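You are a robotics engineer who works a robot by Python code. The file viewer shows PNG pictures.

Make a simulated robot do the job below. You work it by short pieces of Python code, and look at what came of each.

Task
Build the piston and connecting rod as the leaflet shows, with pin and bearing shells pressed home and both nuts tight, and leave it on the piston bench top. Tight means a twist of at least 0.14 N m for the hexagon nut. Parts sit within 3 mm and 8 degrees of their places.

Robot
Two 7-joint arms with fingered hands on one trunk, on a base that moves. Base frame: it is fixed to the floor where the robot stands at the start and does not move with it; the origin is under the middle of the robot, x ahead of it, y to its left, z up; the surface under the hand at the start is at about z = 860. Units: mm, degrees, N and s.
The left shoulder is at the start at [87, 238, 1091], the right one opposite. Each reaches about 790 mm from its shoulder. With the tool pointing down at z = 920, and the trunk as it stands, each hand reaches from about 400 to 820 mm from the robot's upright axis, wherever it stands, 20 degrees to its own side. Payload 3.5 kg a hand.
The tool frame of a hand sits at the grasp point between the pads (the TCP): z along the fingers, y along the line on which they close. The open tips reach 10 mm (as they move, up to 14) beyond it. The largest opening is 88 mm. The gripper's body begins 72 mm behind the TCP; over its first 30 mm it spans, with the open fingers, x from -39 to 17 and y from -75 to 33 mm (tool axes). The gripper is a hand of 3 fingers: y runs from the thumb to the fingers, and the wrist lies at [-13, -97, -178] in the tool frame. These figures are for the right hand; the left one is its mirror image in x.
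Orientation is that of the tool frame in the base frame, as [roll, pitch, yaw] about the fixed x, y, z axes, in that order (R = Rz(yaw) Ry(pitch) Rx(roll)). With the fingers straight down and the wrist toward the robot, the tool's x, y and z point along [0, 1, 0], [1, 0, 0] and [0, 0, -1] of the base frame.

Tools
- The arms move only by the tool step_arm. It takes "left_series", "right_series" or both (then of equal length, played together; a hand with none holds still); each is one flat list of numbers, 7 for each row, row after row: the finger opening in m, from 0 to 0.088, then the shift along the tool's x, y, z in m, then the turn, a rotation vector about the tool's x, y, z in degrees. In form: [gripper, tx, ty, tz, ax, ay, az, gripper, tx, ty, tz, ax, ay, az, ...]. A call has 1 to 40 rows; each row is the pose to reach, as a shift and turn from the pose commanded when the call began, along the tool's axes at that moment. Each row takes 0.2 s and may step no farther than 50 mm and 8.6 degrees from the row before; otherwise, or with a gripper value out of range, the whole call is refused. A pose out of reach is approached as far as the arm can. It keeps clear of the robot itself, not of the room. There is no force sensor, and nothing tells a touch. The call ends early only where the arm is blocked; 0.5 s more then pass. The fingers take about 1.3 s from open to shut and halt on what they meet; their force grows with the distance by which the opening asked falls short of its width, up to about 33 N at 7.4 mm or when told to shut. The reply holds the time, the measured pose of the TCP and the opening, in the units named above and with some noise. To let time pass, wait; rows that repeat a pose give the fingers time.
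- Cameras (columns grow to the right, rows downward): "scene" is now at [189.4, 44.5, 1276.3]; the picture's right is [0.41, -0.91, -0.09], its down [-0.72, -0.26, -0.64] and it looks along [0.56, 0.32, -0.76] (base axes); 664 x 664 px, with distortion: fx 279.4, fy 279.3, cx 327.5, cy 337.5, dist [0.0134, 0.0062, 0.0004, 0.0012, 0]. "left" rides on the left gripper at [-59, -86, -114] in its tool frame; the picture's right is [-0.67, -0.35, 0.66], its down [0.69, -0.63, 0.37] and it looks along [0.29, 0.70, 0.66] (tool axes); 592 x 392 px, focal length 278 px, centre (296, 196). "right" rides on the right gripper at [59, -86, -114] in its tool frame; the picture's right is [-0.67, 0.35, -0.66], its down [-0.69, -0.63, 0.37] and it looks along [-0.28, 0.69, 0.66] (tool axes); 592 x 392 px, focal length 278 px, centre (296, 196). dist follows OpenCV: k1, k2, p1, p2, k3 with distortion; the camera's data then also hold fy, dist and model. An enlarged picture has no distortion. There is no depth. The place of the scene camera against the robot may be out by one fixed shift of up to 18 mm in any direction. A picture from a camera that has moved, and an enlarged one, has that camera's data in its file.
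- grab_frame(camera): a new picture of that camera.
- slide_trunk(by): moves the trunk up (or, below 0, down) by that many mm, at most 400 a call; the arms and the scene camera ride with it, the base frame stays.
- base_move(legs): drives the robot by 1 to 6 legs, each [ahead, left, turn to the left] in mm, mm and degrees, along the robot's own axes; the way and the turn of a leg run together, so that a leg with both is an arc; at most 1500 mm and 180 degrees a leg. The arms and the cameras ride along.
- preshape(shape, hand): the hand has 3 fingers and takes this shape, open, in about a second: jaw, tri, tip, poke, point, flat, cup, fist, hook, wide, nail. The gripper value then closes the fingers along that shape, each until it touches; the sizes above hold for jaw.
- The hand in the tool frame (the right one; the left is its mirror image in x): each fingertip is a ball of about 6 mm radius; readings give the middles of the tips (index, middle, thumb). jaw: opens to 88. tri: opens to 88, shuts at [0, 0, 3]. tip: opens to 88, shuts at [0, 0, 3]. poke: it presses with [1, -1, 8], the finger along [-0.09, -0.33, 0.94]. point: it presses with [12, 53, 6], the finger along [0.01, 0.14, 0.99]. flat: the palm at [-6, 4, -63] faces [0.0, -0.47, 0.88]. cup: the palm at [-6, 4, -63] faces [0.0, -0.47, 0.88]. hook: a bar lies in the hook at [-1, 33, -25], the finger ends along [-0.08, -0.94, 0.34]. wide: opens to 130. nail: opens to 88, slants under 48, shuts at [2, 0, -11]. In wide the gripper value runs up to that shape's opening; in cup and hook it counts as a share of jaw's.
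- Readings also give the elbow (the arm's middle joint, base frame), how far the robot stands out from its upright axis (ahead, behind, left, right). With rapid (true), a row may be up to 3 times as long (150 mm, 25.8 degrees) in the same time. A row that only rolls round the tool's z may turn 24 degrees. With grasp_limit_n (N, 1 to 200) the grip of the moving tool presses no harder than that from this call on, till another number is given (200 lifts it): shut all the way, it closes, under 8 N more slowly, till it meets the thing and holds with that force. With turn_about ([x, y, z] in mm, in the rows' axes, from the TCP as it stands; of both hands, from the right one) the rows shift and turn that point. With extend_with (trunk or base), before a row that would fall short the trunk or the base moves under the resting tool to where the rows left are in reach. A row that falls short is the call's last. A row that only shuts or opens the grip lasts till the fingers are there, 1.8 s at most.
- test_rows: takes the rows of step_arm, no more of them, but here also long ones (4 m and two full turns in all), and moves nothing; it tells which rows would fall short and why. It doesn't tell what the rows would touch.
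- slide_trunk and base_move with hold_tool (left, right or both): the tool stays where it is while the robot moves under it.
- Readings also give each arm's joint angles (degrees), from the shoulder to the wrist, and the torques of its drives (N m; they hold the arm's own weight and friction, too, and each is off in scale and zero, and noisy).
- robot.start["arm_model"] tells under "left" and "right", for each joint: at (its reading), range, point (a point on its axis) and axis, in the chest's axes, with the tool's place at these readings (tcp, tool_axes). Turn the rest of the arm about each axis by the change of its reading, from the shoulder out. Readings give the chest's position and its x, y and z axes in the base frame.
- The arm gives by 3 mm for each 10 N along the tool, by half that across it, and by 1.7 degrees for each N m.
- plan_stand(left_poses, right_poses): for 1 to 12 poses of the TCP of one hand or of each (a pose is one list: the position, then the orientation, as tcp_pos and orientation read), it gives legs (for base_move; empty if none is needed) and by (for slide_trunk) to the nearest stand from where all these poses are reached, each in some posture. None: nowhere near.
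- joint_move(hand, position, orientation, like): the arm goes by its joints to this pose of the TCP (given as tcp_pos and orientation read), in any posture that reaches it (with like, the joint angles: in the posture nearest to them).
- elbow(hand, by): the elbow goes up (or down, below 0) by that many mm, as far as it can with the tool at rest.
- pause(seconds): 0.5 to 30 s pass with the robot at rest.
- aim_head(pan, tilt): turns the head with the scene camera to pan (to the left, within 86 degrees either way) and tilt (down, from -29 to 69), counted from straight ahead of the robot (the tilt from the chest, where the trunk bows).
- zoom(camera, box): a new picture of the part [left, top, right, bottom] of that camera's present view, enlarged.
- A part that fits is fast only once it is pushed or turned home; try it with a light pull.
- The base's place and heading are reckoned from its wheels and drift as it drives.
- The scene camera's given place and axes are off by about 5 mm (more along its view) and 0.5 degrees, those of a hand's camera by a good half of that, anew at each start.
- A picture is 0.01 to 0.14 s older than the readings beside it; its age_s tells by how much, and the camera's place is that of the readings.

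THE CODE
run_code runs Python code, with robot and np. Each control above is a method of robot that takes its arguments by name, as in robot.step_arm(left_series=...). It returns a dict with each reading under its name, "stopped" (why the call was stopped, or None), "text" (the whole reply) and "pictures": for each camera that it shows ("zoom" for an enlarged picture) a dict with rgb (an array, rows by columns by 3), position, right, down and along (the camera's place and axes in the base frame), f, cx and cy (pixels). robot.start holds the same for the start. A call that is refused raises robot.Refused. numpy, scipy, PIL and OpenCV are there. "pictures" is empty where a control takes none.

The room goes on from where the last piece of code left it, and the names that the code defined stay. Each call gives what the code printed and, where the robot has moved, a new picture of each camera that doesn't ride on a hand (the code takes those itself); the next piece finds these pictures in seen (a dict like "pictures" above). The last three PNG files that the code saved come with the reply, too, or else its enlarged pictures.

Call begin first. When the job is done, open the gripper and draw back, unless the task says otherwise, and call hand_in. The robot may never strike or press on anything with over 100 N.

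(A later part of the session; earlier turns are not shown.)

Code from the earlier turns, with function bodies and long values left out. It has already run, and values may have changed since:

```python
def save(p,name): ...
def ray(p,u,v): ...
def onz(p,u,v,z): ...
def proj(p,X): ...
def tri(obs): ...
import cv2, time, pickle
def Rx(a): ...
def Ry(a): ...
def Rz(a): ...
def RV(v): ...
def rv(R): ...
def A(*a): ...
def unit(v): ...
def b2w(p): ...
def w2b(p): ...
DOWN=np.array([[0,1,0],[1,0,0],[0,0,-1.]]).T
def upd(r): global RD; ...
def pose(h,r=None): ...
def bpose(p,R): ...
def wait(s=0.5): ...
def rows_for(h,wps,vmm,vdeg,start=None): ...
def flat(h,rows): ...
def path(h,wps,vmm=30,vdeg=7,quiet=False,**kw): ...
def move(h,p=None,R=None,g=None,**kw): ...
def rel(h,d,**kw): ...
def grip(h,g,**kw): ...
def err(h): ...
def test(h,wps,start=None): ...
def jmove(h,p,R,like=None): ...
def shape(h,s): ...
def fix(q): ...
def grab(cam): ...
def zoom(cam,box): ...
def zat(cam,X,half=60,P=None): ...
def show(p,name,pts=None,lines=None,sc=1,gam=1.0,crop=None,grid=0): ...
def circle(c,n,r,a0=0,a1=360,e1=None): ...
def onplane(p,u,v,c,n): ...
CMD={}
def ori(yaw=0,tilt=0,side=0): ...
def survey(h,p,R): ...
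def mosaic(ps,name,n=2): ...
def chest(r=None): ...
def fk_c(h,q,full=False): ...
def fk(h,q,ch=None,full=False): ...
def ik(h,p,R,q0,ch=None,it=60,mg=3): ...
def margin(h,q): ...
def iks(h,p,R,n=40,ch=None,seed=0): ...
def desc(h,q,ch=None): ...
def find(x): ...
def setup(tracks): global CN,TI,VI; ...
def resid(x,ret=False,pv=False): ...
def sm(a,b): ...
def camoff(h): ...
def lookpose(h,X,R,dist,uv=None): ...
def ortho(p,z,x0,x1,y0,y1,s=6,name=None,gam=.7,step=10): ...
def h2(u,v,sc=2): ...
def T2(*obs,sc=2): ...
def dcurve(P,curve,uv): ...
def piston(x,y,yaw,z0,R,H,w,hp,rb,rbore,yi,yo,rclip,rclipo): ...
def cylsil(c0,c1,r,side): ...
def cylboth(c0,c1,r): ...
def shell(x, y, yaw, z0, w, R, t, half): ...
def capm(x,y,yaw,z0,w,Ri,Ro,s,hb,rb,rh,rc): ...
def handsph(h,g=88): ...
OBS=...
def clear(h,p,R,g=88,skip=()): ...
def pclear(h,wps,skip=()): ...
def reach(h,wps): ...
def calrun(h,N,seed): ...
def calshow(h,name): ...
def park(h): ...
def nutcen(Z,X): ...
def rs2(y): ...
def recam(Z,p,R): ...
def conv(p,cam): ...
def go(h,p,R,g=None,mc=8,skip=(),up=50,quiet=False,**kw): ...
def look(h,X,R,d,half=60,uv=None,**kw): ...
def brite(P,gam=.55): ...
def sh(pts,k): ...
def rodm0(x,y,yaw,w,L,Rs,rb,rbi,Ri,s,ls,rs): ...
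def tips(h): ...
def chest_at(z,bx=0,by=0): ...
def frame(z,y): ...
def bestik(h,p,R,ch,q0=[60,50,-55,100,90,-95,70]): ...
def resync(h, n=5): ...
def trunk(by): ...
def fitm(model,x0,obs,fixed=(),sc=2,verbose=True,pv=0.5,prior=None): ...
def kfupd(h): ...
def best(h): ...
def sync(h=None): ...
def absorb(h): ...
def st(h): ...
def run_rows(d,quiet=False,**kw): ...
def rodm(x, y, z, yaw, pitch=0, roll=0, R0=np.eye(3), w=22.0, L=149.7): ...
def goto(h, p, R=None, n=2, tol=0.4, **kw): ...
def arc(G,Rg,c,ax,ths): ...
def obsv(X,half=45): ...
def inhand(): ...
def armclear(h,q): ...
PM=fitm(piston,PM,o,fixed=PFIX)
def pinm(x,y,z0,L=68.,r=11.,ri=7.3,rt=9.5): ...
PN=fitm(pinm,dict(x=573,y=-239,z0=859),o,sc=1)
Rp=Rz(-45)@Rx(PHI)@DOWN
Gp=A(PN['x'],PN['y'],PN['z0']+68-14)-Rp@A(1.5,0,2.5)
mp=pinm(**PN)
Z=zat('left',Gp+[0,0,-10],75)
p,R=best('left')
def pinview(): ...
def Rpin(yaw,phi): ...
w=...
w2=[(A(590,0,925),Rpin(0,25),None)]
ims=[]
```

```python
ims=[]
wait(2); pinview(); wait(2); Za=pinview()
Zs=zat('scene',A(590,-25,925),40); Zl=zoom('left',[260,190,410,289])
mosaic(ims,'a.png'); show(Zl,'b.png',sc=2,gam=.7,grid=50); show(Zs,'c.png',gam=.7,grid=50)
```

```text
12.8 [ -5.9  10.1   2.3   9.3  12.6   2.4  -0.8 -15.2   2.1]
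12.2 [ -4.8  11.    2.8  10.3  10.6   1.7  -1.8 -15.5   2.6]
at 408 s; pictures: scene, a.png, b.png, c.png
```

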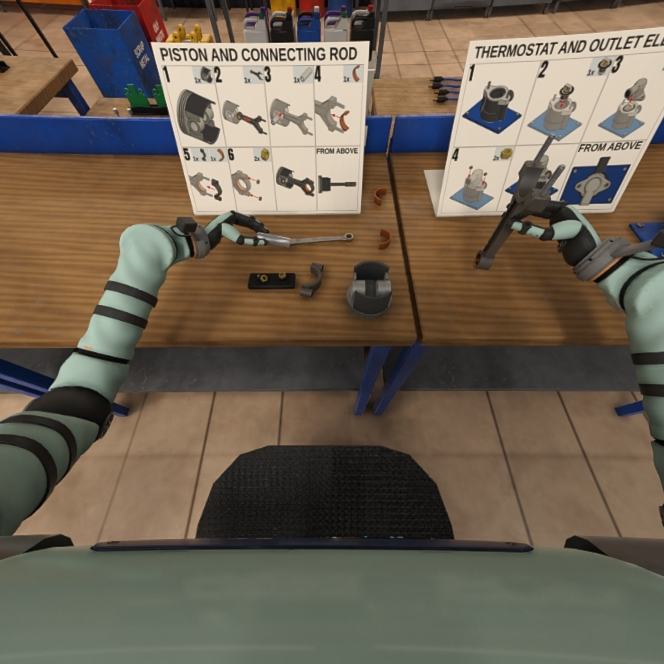

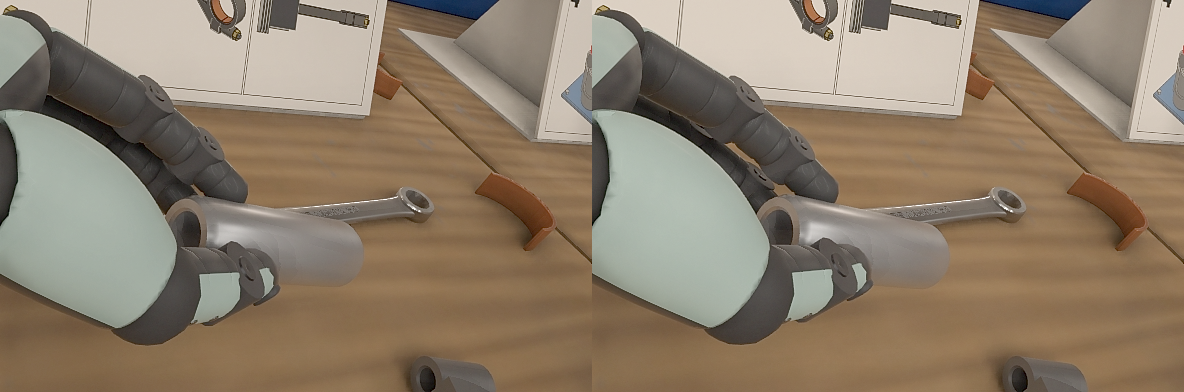

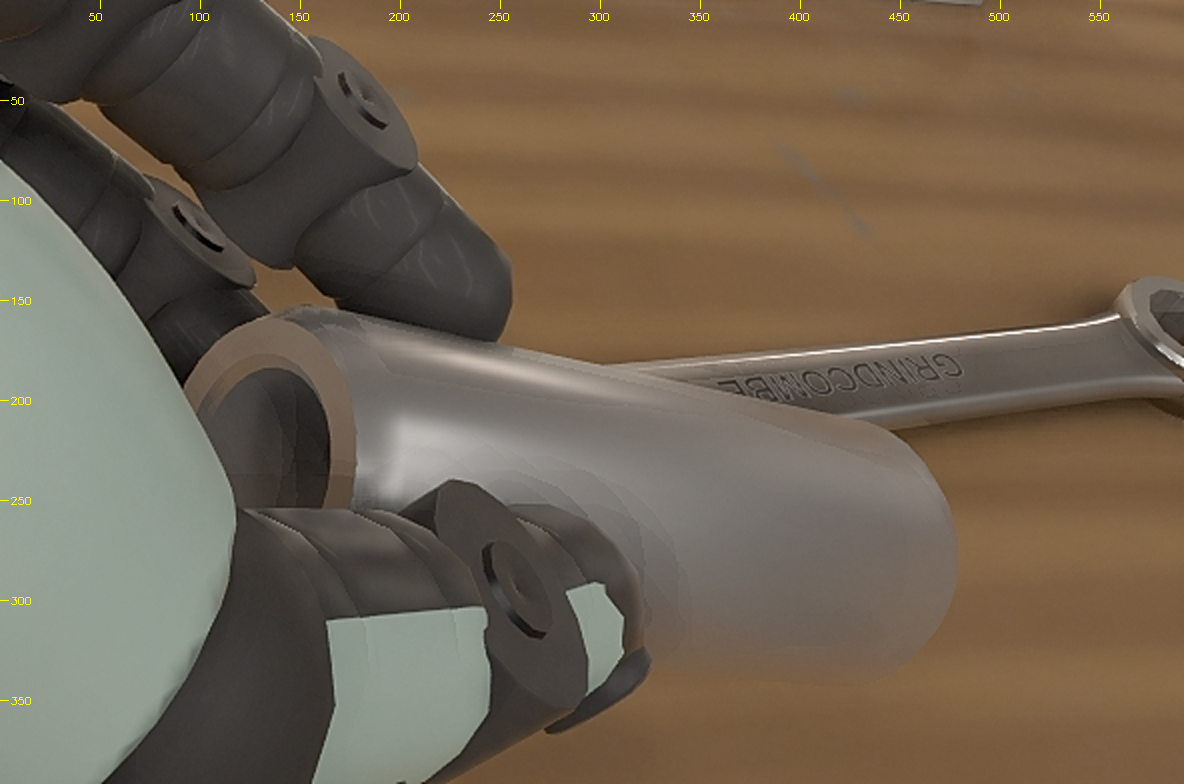

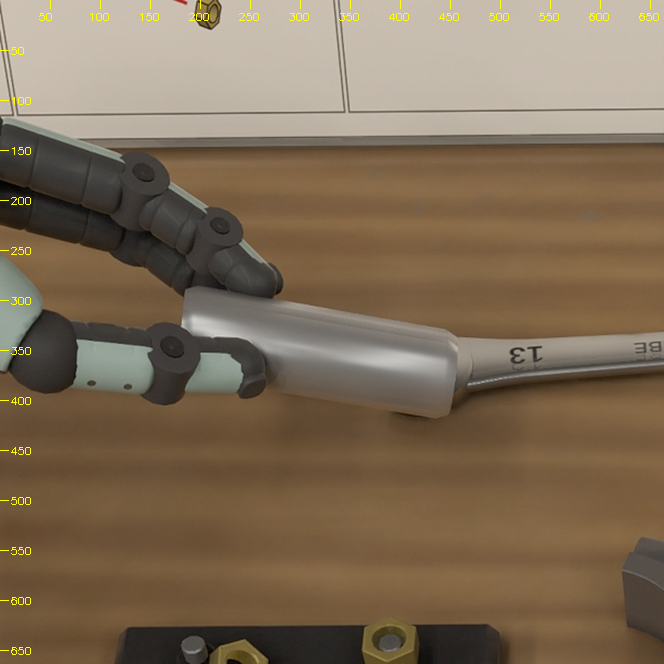

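```python
w=[(A(590,-10,935),Rpin(0,60),None),(A(590,-20,921),Rpin(0,95),None)]
print(pclear('left',w)); path('left',w,vmm=15,vdeg=7)
ims=[]; pinview()
grip('left',0,quiet=True,grasp_limit_n=200); wait(.5); pinview()
for i in range(2): wait(1.5); pinview()
mosaic(ims,'a.png'); print(RD['right_opening'],tips('right').ravel())
```

```text
(42.2, 'holder')
left p [590.89 -18.96 922.91] z [-0.    0.09 -1.  ] y [ 1.  0. -0.] open 12.2 err [1.06 0.89 1.9 ] filt [0.89 1.04 1.91] [0.1  0.2  0.02] q [58, 29, -40, 91, 59, -108, 83]
12.2 [ -3.4   9.7   3.   12.4  10.6   3.4   1.1 -14.7   2. ]
8.4 [-1.8 -0.7 -0.9  8.2 14.8  5.3 17.8 -9.8 -1.8]
0.0 [-2.   6.1  3.4  9.8 -1.4  2.6  0.4 -0.1  0.9]
0.0 [-4.1 -2.2 -0.2  8.5 -5.8 -1.   2.7 11.5 -4.3]
16.2 [  4.1  14.9   4.3  -9.7  14.2   2.7   0.4 -18.    2.2]
at 416 s; pictures: scene, a.png
```

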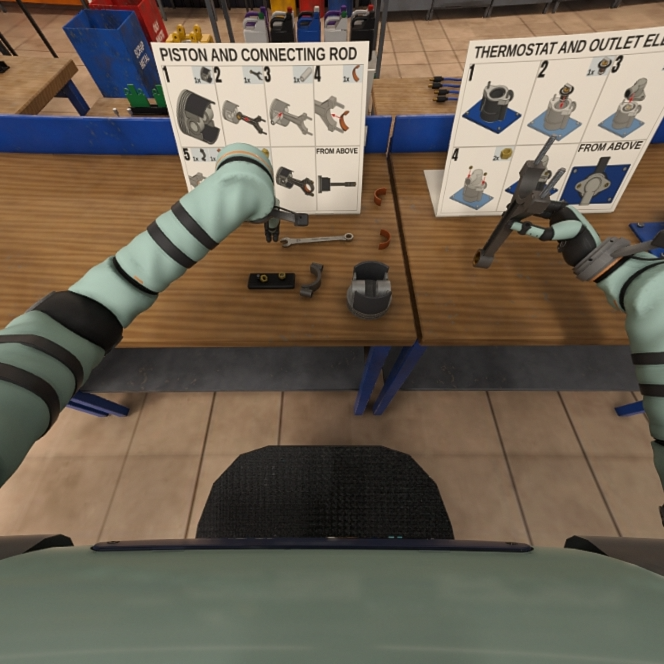

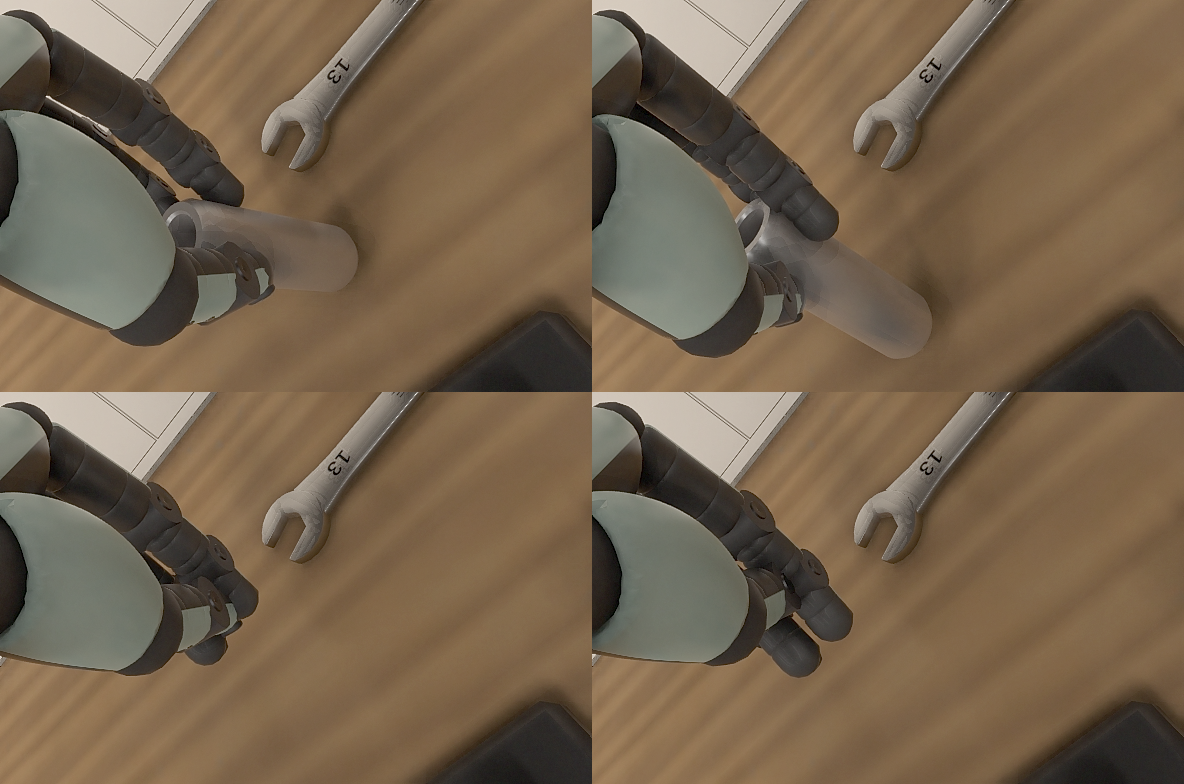

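```python
grip('left',60,quiet=True); rel('left',[0,0,60],quiet=True)
go('left',A(480,-20,1100),ori(-30,15),quiet=True); wait(.5)
save(grab('left'),'a.png'); save(zoom('scene',[0,100,332,432]),'b.png')
```

```text
at 421 s; pictures: scene, a.png, b.png
```

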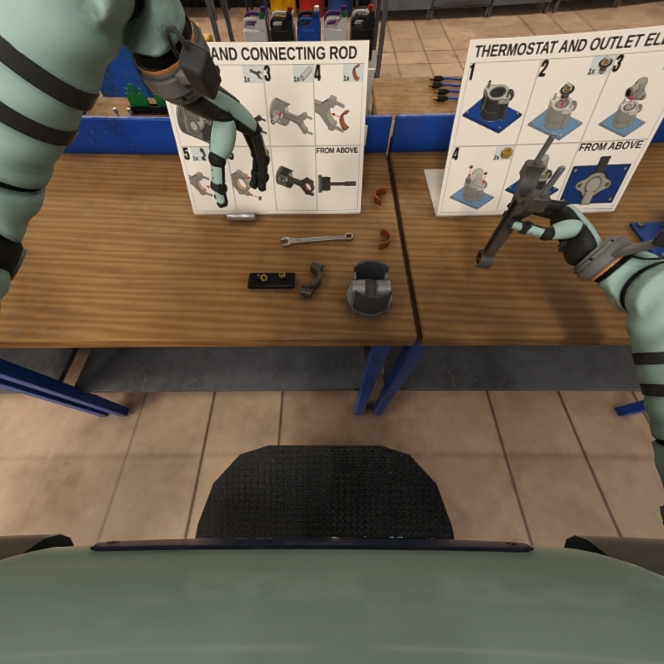

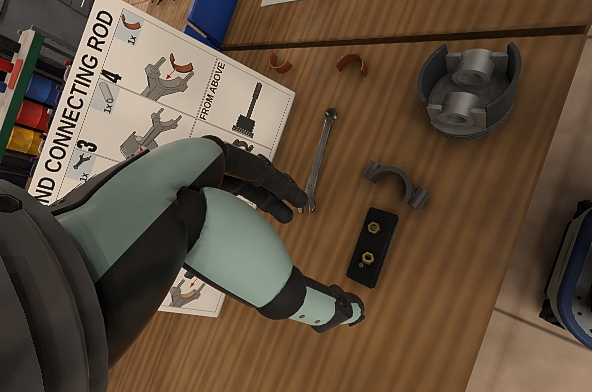

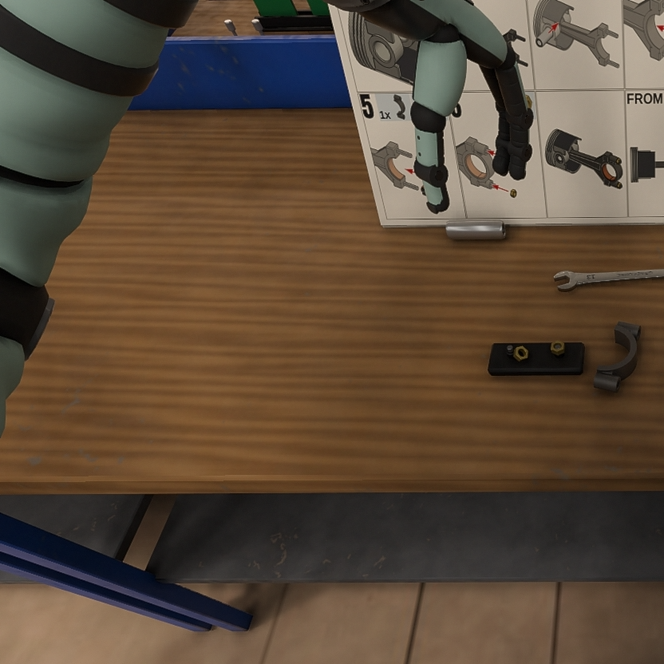

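```python
S=grab('scene'); print(onz(S,242,217,870))
X=onz(S,242,217,870)
Za=look('left',X,ori(-20,5),290,45); Zs=zat('scene',X,30)
show(Za,'a.png',sc=2,gam=.7,grid=50); show(Zs,'b.png',gam=.7,grid=50); print(Za['position'],Zs['position'])
```

```text
[721.49  77.24 870.  ]
[ 598.03  161.71 1119.56] [ 130.19 -134.49 1339.19]
at 424 s; pictures: scene, a.png, b.png
```

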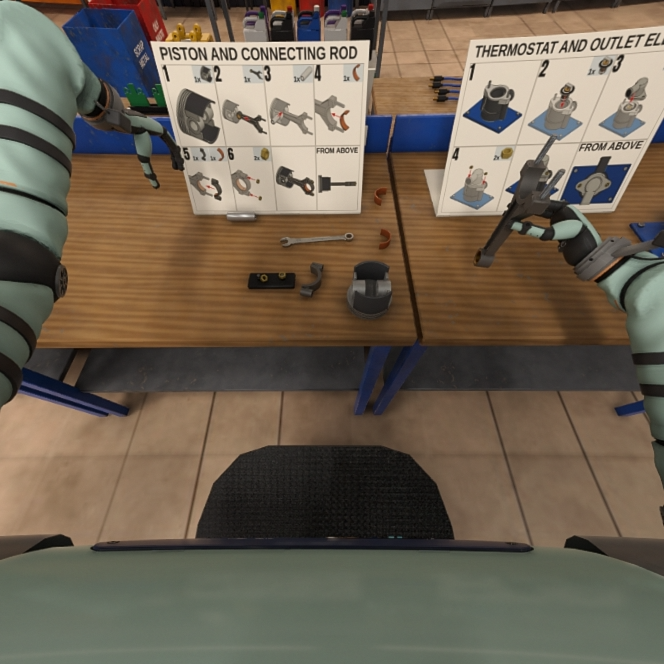

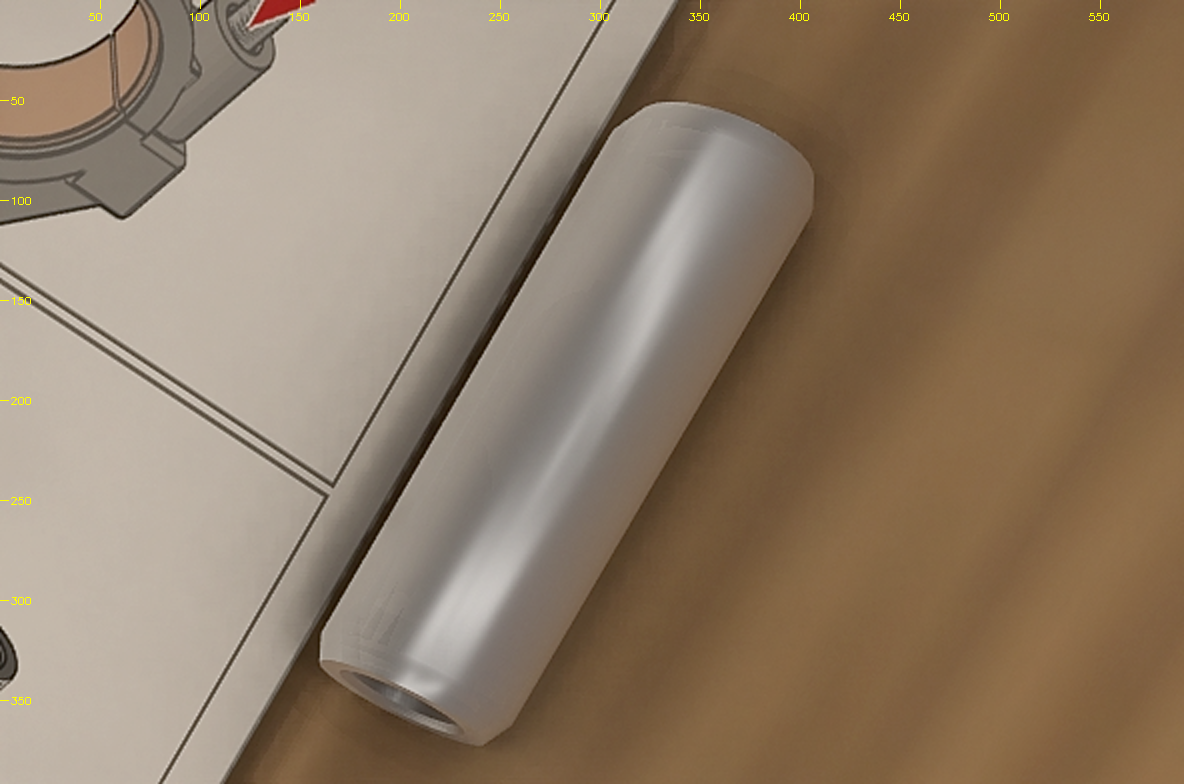

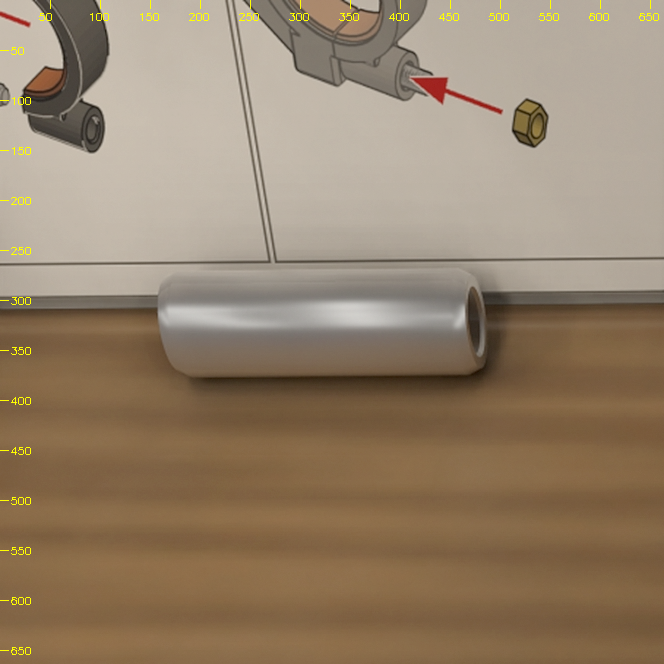

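```python
def pin6(x,y,z,yaw,pitch):
    d=Rz(yaw)@Rx(pitch)@A(0,-1,0)   # pitch>0: right (-Y) end lower
    c=A(x,y,z); a0=c-34*d; a1=c+34*d
    return dict(side=cylboth(a0,a1,11),hL=circle(a0,d,7.3),hR=circle(a1,d,7.3),tL=circle(a0,d,9.5),tR=circle(a1,d,9.5),sL=circle(a0+4*d,d,11),sR=circle(a1-4*d,d,11),a0=a0,a1=a1,d=d,c=c)
H=lambda pts:[h2(*u) for u in pts]
o=[(Za,'side',H([(563,205),(400,495),(770,285),(580,612)])),(Za,'tR',H([(720,109),(780,140)])),(Za,'hL',H([(340,671),(465,733),(405,687)])),(Za,'tL',H([(322,660),(483,744)])),(Zs,'side',[(300,376),(430,376),(330,269)]),(Zs,'hR',[(477,286),(479,358),(467,320)]),(Zs,'tL',[(158,310)])]
P6=fitm(pin6,dict(x=721,y=77,z=870,yaw=0,pitch=0),o,sc=1,fixed=['pitch'],pv=1.0,prior={'z':.7})
m=pin6(**P6); Ge=m['c'].copy()
for tl in (30,40):
    Re=Ry(-tl)@ori(-90+P6['yaw']); Gt=Ge-Re@A(0,0,3)
    print(Gt,Re[:,2],clear('left',Gt,Re,84),test('left',[(Gt+[-30,0,50],Re,None),(Gt,Re,None)])[:250],desc('left',ik('left',Gt,Re,RD['left_joint angles'])[0]))
```

```text
x=724.15(0.87), y=80.81(0.76), z=870.06(0.55), yaw=-0.13(0.17)
rms [('side', 0.3), ('tR', 0.19), ('hL', 0.16), ('tL', 0.08), ('side', 0.15), ('hR', 0.44), ('tL', 0.04)] views [[0.7, -0.6, 0.7], [-0.7, 0.6, -0.9]]
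[722.65  80.81 872.66] [ 0.5   0.   -0.87] (0.4, 'table') left hand would fall short: row 3 (row 3: the arm is stretched; short by 14.0 mm and 0.0 degrees; the last pose is in reach with the trunk moved by -100.0 mm; with extend_with the robot looks for a place from which the rows are in reach)
left fingert q [79, 21, 4, 5, 82, -72, -104] mg 3 elbow [363, 137, 1124] wrist [636, 172, 1041]
[722.22  80.81 872.36] [ 0.64  0.   -0.77] (-0.5, 'table') every row is in reach
left fingertips at the last pose, as now bent (base frame): [[682.0, 405.0, 868.0], [693.0, 408.0, 877.0], [672.0, 478.0, 872.0]] q [63, 23, -5, 33, 88, -69, -98] mg 31 elbow [332, 168, 1046] wrist [618, 178, 1017]
at 424 s; pictures: scene
```

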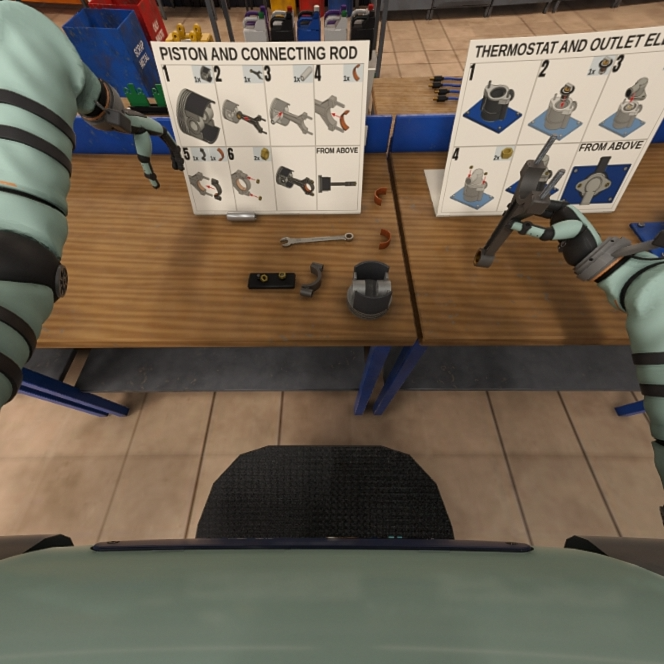

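```python
shape('left','tip'); Ge=A(723.5,81,870); Re=Ry(-40)@ori(-90); Gt=Ge-Re@A(0,0,2.5)
goto('left',Gt+[-35,0,45],Re,g=84); print(tips('left').ravel())
goto('left',Gt,skip=('table','leaf'),vmm=8)
ims=[brite(zat('left',Ge,85),.7),brite(zat('scene',Ge,40),.7)[136:528,36:628]]
grip('left',50,quiet=True,grasp_limit_n=5); wait(.8); print(RD['left_opening'],tips('left').ravel())
ims+=[brite(zat('left',Ge,85),.7),brite(zat('scene',Ge,40),.7)[136:528,36:628]]
mosaic(ims,'a.png')
```

```text
left p [686.65  81.33 917.06] z [ 0.64  0.   -0.77] y [ 0. -1.  0.] open 83.9 err [0.43 1.62 0.9 ] filt [0.83 1.08 0.66] [-0.   0.   0.2] q [52, 27, -6, 62, 86, -78, -76]
[ -0.8  47.5   2.1   7.9  -4.1 -39.9  -0.8 -47.8   1.2]
Traceback (most recent call last):
  File "code58", line 4, in <module>
    goto('left',Gt,skip=('table','leaf'),vmm=8)
    ~~~~^^^^^^^^^^^^^^^^^^^^^^^^^^^^^^^^^^^^^^^
  File "code36", line 4, in goto
    p=np.array(p,float); go(h,p-KF[h]['b'],R,quiet=True,**kw)
                         ~~^^^^^^^^^^^^^^^^^^^^^^^^^^^^^^^^^^
  File "code25", line 20, in go
    else: raise RuntimeError('no clearance %s'%(c,))
          ^^^^^^^^^^^^^^^^^^^^^^^^^^^^^^^^^^^^^^^^^^
RuntimeError: no clearance (2.3, 'leaf')
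at 430 s; pictures: scene
```

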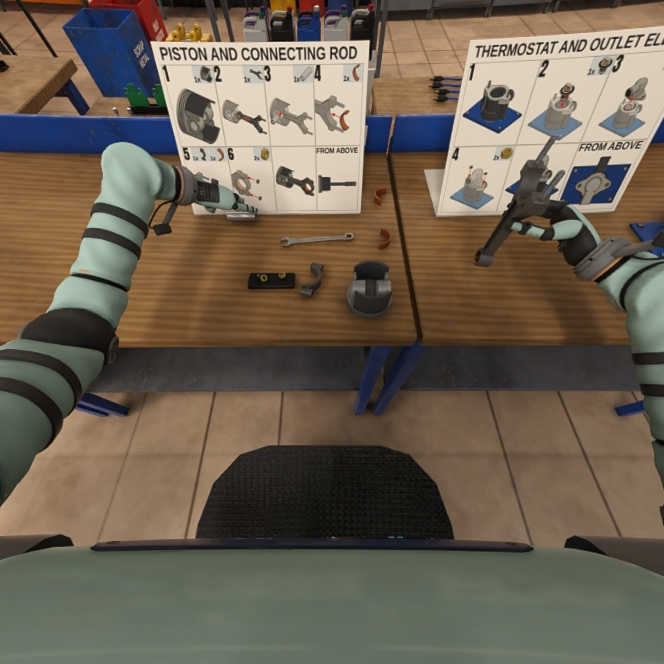

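```python
goto('left',Gt,skip=('table',),mc=0,vmm=8)
ims=[brite(zat('left',Ge,85),.7),brite(zat('scene',Ge,40),.7)[136:528,36:628]]
grip('left',50,quiet=True,grasp_limit_n=5); wait(.8); print(RD['left_opening'],tips('left').ravel())
ims+=[brite(zat('left',Ge,85),.7),brite(zat('scene',Ge,40),.7)[136:528,36:628]]
mosaic(ims,'a.png')
```

```text
left p [722.28  80.87 872.  ] z [ 0.64  0.   -0.77] y [ 0. -1.  0.] open 83.9 err [1.42 1.12 1.63] filt [0.57 1.4  1.44] [-0.   0.   0.2] q [61, 23, -4, 36, 87, -70, -96]
67.5 [  0.4  37.7   3.7   7.6  -2.7 -46.8  -1.  -39.3   2.8]
at 437 s; pictures: scene, a.png
```

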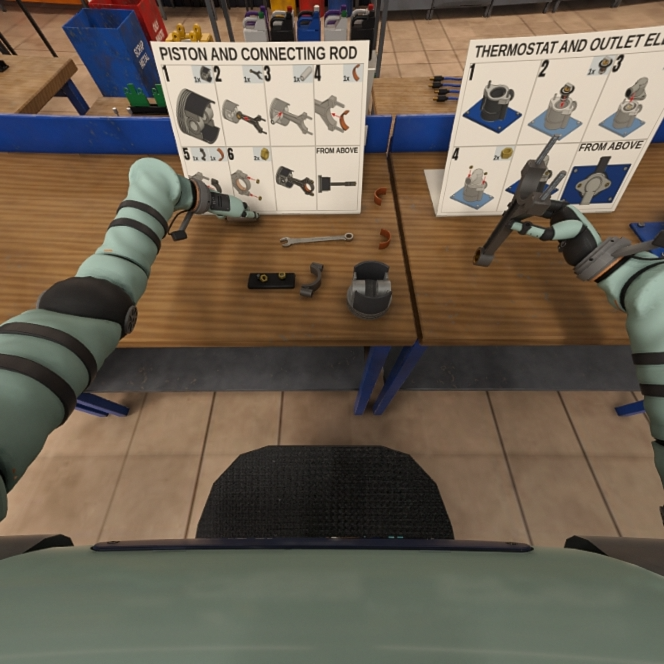

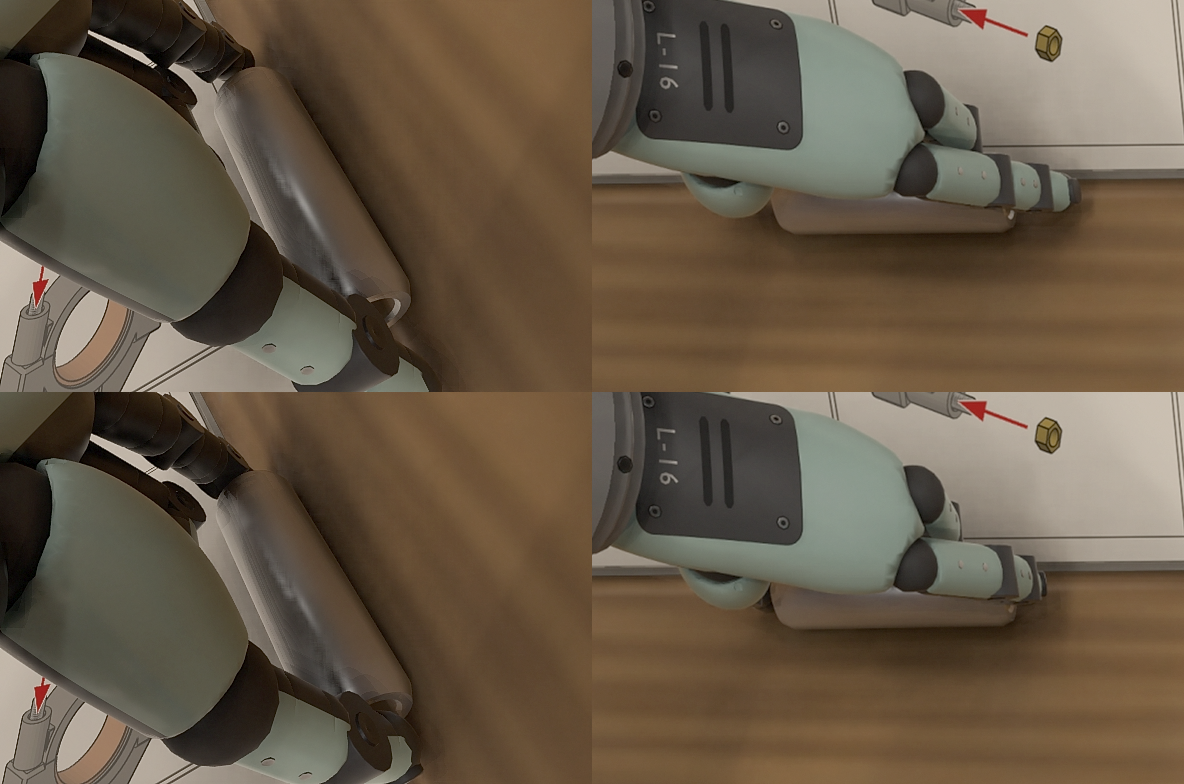

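```python
ims=[]
rel('left',[-15,0,.5],vmm=3,quiet=True); ims.append(brite(zat('left',best('left')[0],85),.7)); print(RD['left_opening'],tips('left').ravel())
assert RD['left_opening']>62
z=CMD['left'][0][2]
path('left',[(A(640,81,z),Ry(-30)@ori(-90),None),(A(600,75,z),Ry(-25)@ori(-90),None)],vmm=6,vdeg=3); ims.append(brite(zat('left',best('left')[0],85),.7)); print(RD['left_opening'],tips('left').ravel())
mosaic(ims,'a.png')
```

```text
67.5 [  0.4  37.7   3.7   8.1  -2.2 -48.2  -1.  -39.3   2.8]
left p [600.01  76.5  872.56] z [ 0.42  0.   -0.91] y [ 0. -1. -0.] open 69.4 err [0.07 1.53 1.43] filt [0.01 1.5  1.49] [0.18 0.1  0.18] q [42, 30, -9, 77, 92, -91, -55]
69.4 [  0.4  37.7   3.7   8.1  -2.2 -48.2   1.  -39.1   2.8]
at 443 s; pictures: scene, a.png
```

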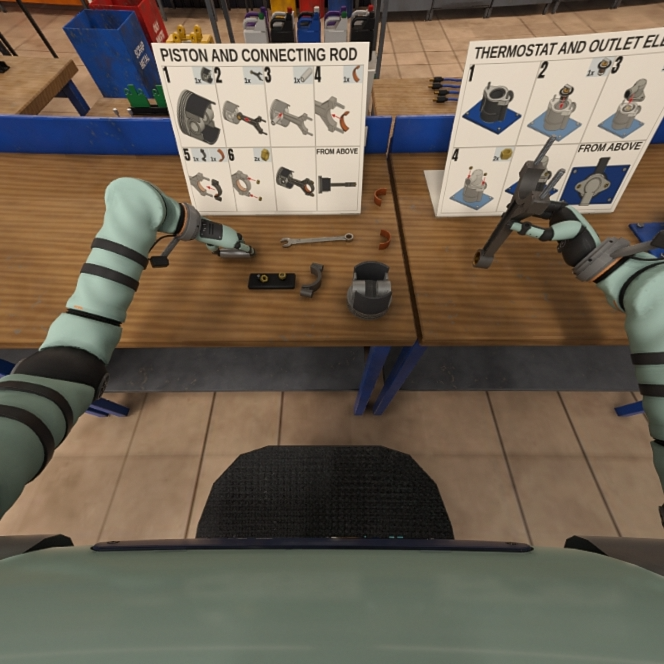

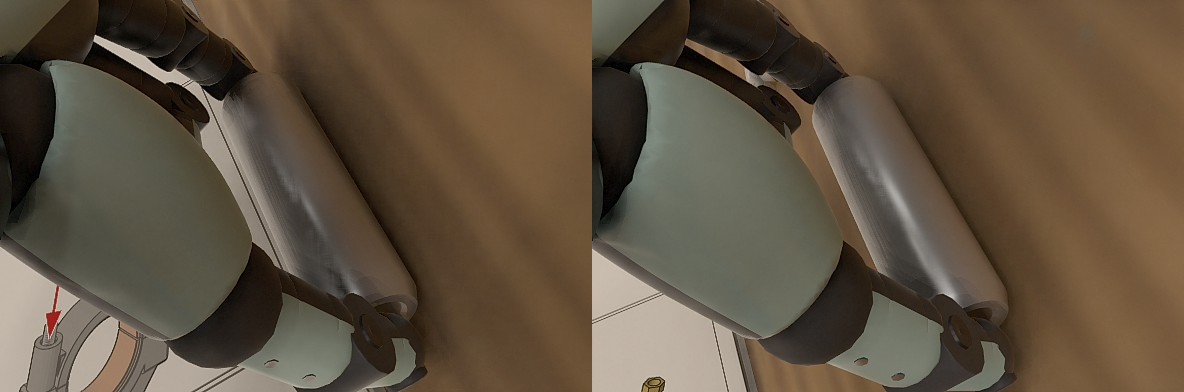

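```python
path('left',[(A(594,20,z),Ry(-15)@ori(-90),None)],vmm=5,vdeg=3); print(RD['left_opening'],tips('left').ravel())
rel('left',[0,0,-.5],quiet=True); wait(.5)
grip('left',84,quiet=True); wait(.5); rel('left',[0,0,70],vmm=15,quiet=True)
shape('left','jaw')
X=A(594,22,870)
Za=look('left',X,ori(-10,10),240,50); Zs=zat('scene',X,30)
show(Za,'a.png',sc=2,gam=.7,grid=50); show(Zs,'b.png',gam=.7,grid=50)
```

```text
left p [593.89  21.09 872.08] z [ 0.26  0.01 -0.96] y [ 0.01 -1.   -0.01] open 67.2 err [-0.18  0.85  0.73] filt [-0.11  1.09  1.02] [ 0.39 -0.3   0.3 ] q [49, 26, -16, 72, 94, -96, -44]
67.2 [  0.4  37.7   3.7   8.1  -2.2 -48.2   0.1 -39.    3.3]
at 459 s; pictures: scene, a.png, b.png
```

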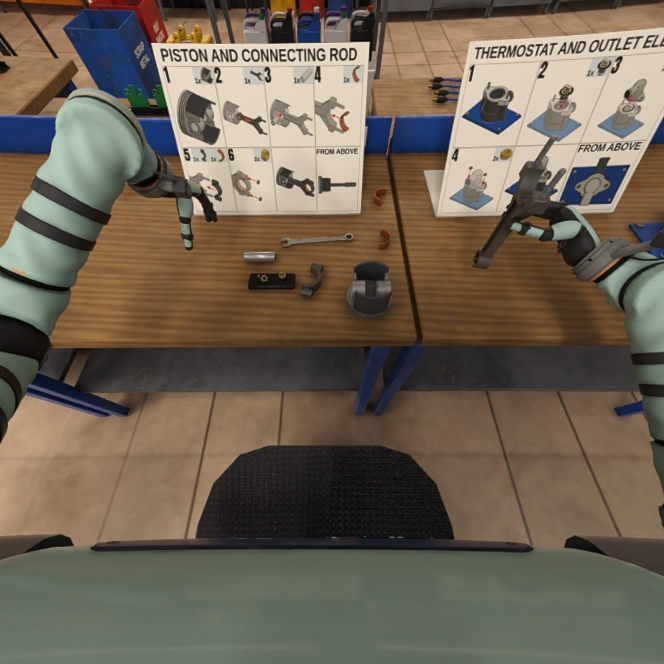

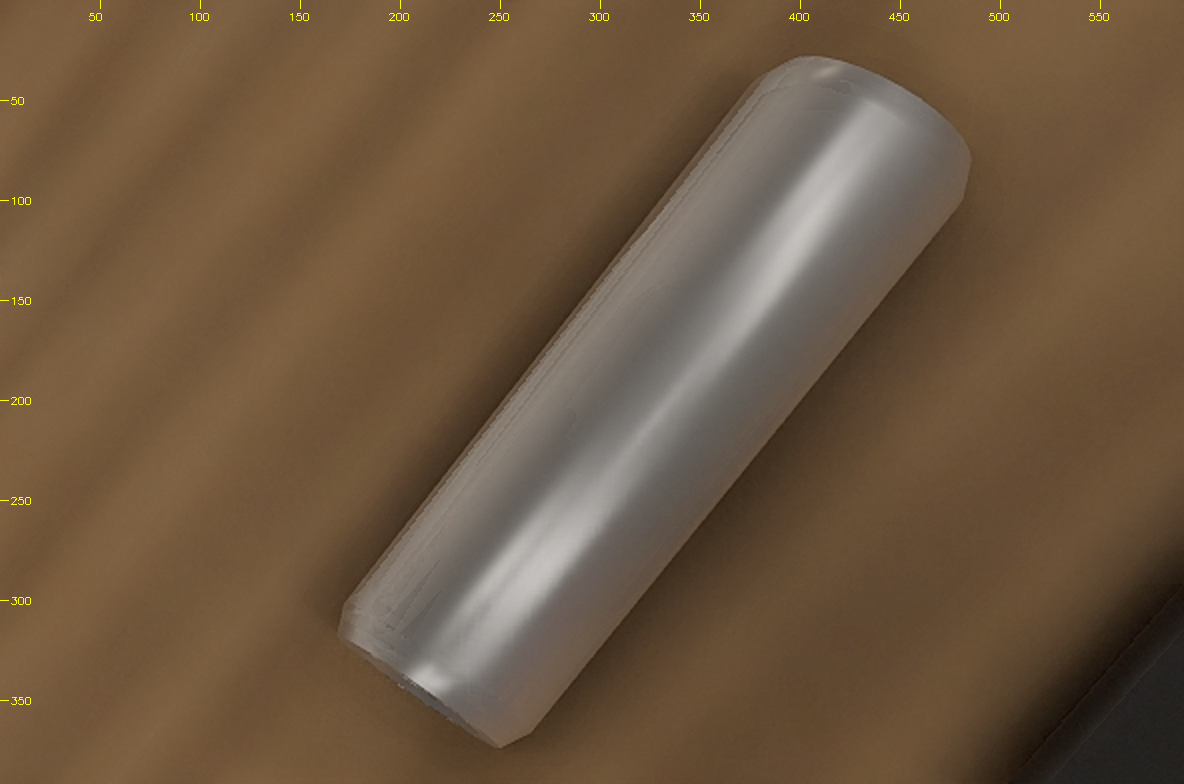

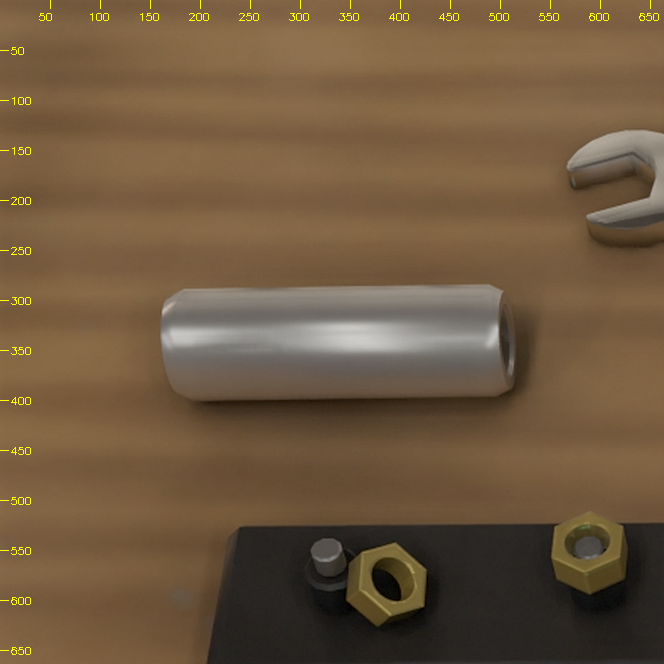

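```python
o=[(Za,'side',H([(645,222),(400,535),(880,301),(620,622)])),(Za,'tR',H([(840,62),(930,110)])),(Za,'tL',H([(339,635),(499,747)])),(Zs,'side',[(220,400),(470,397),(220,288),(470,285)]),(Zs,'tL',[(161,325)]),(Zs,'tR',[(516,355)])]
P6=fitm(pin6,dict(x=593,y=21,z=870,yaw=0,pitch=0),o,sc=1,fixed=['pitch'],pv=1.0,prior={'z':.5})
OBS['pin']=('box',582,605,-14,56,881)
ims=[]
for i in range(6):
    wait(.5); P=zoom('right',[30,60,530,391]); ims.append(cv2.resize(brite(P,.6),(444,294),interpolation=cv2.INTER_AREA)); print(RD['right_opening'],tips('right').ravel())
mosaic(ims,'a.png',3)
```

```text
x=590.39(0.85), y=20.94(0.74), z=870.06(0.44), yaw=0.20(0.13)
rms [('side', 0.11), ('tR', 0.12), ('tL', 0.05), ('side', 0.06), ('tL', 0.04), ('tR', 0.05)] views [[0.8, -0.4, 0.8], [-0.8, 0.4, -1.1]]
16.0 [  3.5  15.    3.7  -9.5  15.1   3.3  -2.  -17.5   1.9]
16.0 [  3.5  15.    3.7  -9.5  15.1   3.3  -2.  -17.5   1.9]
16.0 [  3.9  15.2   4.2  -9.5  15.1   3.3   0.5 -18.    2.3]
16.0 [  3.9  15.2   4.2  -9.5  15.1   3.3   0.5 -18.    2.3]
16.2 [  3.9  15.2   4.2  -9.5  15.1   3.3  -1.  -17.8   1.8]
16.2 [  3.9  15.2   4.2  -9.5  15.1   3.3   0.6 -18.5   1.1]
at 471 s; pictures: scene, a.png
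```

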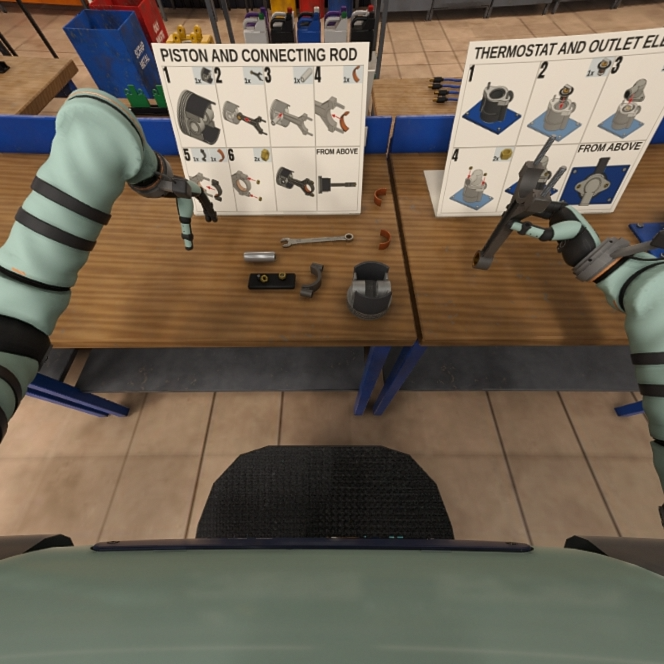

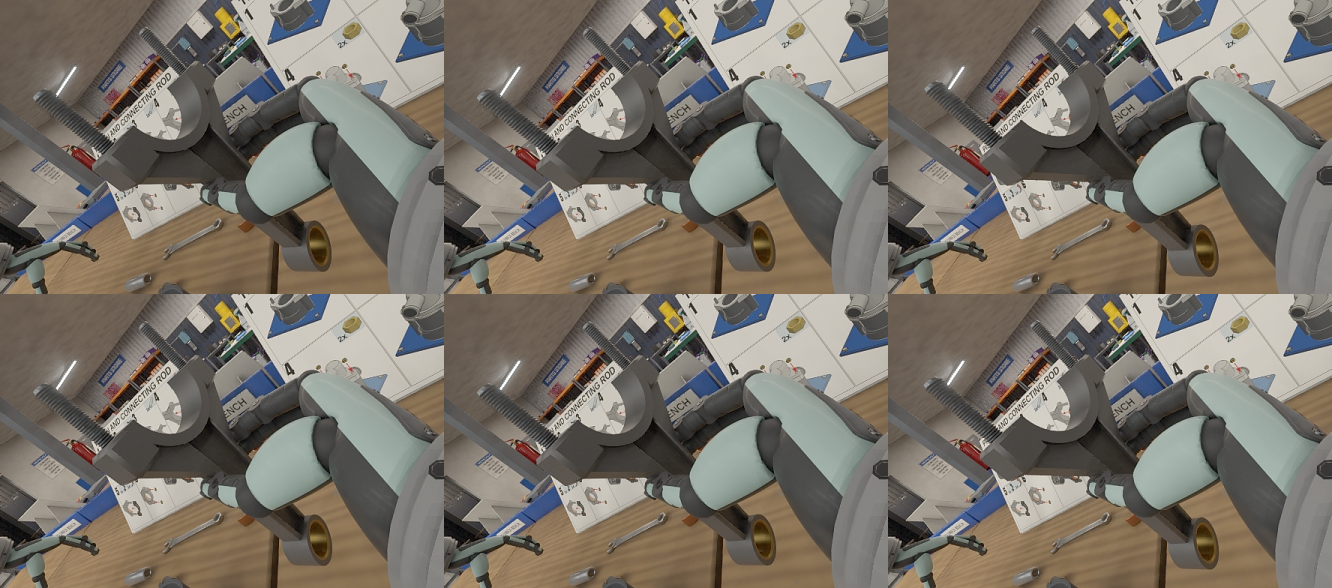

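```python
PC=A(PM['x'],PM['y'],PM['z0']+PM['hp'])
Rl=ori(-75,-25); p=lookpose('left',PC+[0,0,70],Rl,300); print(p,clear('left',p,Rl))
go('left',p,Rl)
Rh=Rz(PM['yaw'])@frame([0,1,0],[1,0,0])
move('right',A(PC[0],PC[1]-10,1058),Rh,vmm=15,vdeg=3)
Za=zat('left',PC+[0,0,135],135); Zs=zat('scene',PC+[0,0,130],120)
show(Za,'a.png',sc=2,gam=.6,grid=50); show(Zs,'b.png',sc=1.5,gam=.6,grid=50)
```

```text
[ 521.88  -60.23 1048.4 ] (133.4, 'holder')
left p [ 521.77  -59.63 1049.53] z [ 0.11 -0.4  -0.91] y [ 0.24 -0.88  0.42] open 80.5 err [-0.12  0.35  1.2 ] filt [-0.11  0.59  1.12] [ 0.22 -0.04  0.1 ] q [49, 27, -8, 98, 108, -96, -2]
right p [ 469.08 -223.52 1056.  ] z [0.03 1.   0.  ] y [ 1.   -0.03 -0.  ] open 16.5 err [-0.29  1.66 -2.2 ] filt [-0.32  1.4  -2.  ] [ 0.03  0.1  -0.06] q [18, 35, -11, 121, 86, -38, 70]
at 483 s; pictures: scene, a.png, b.png
```

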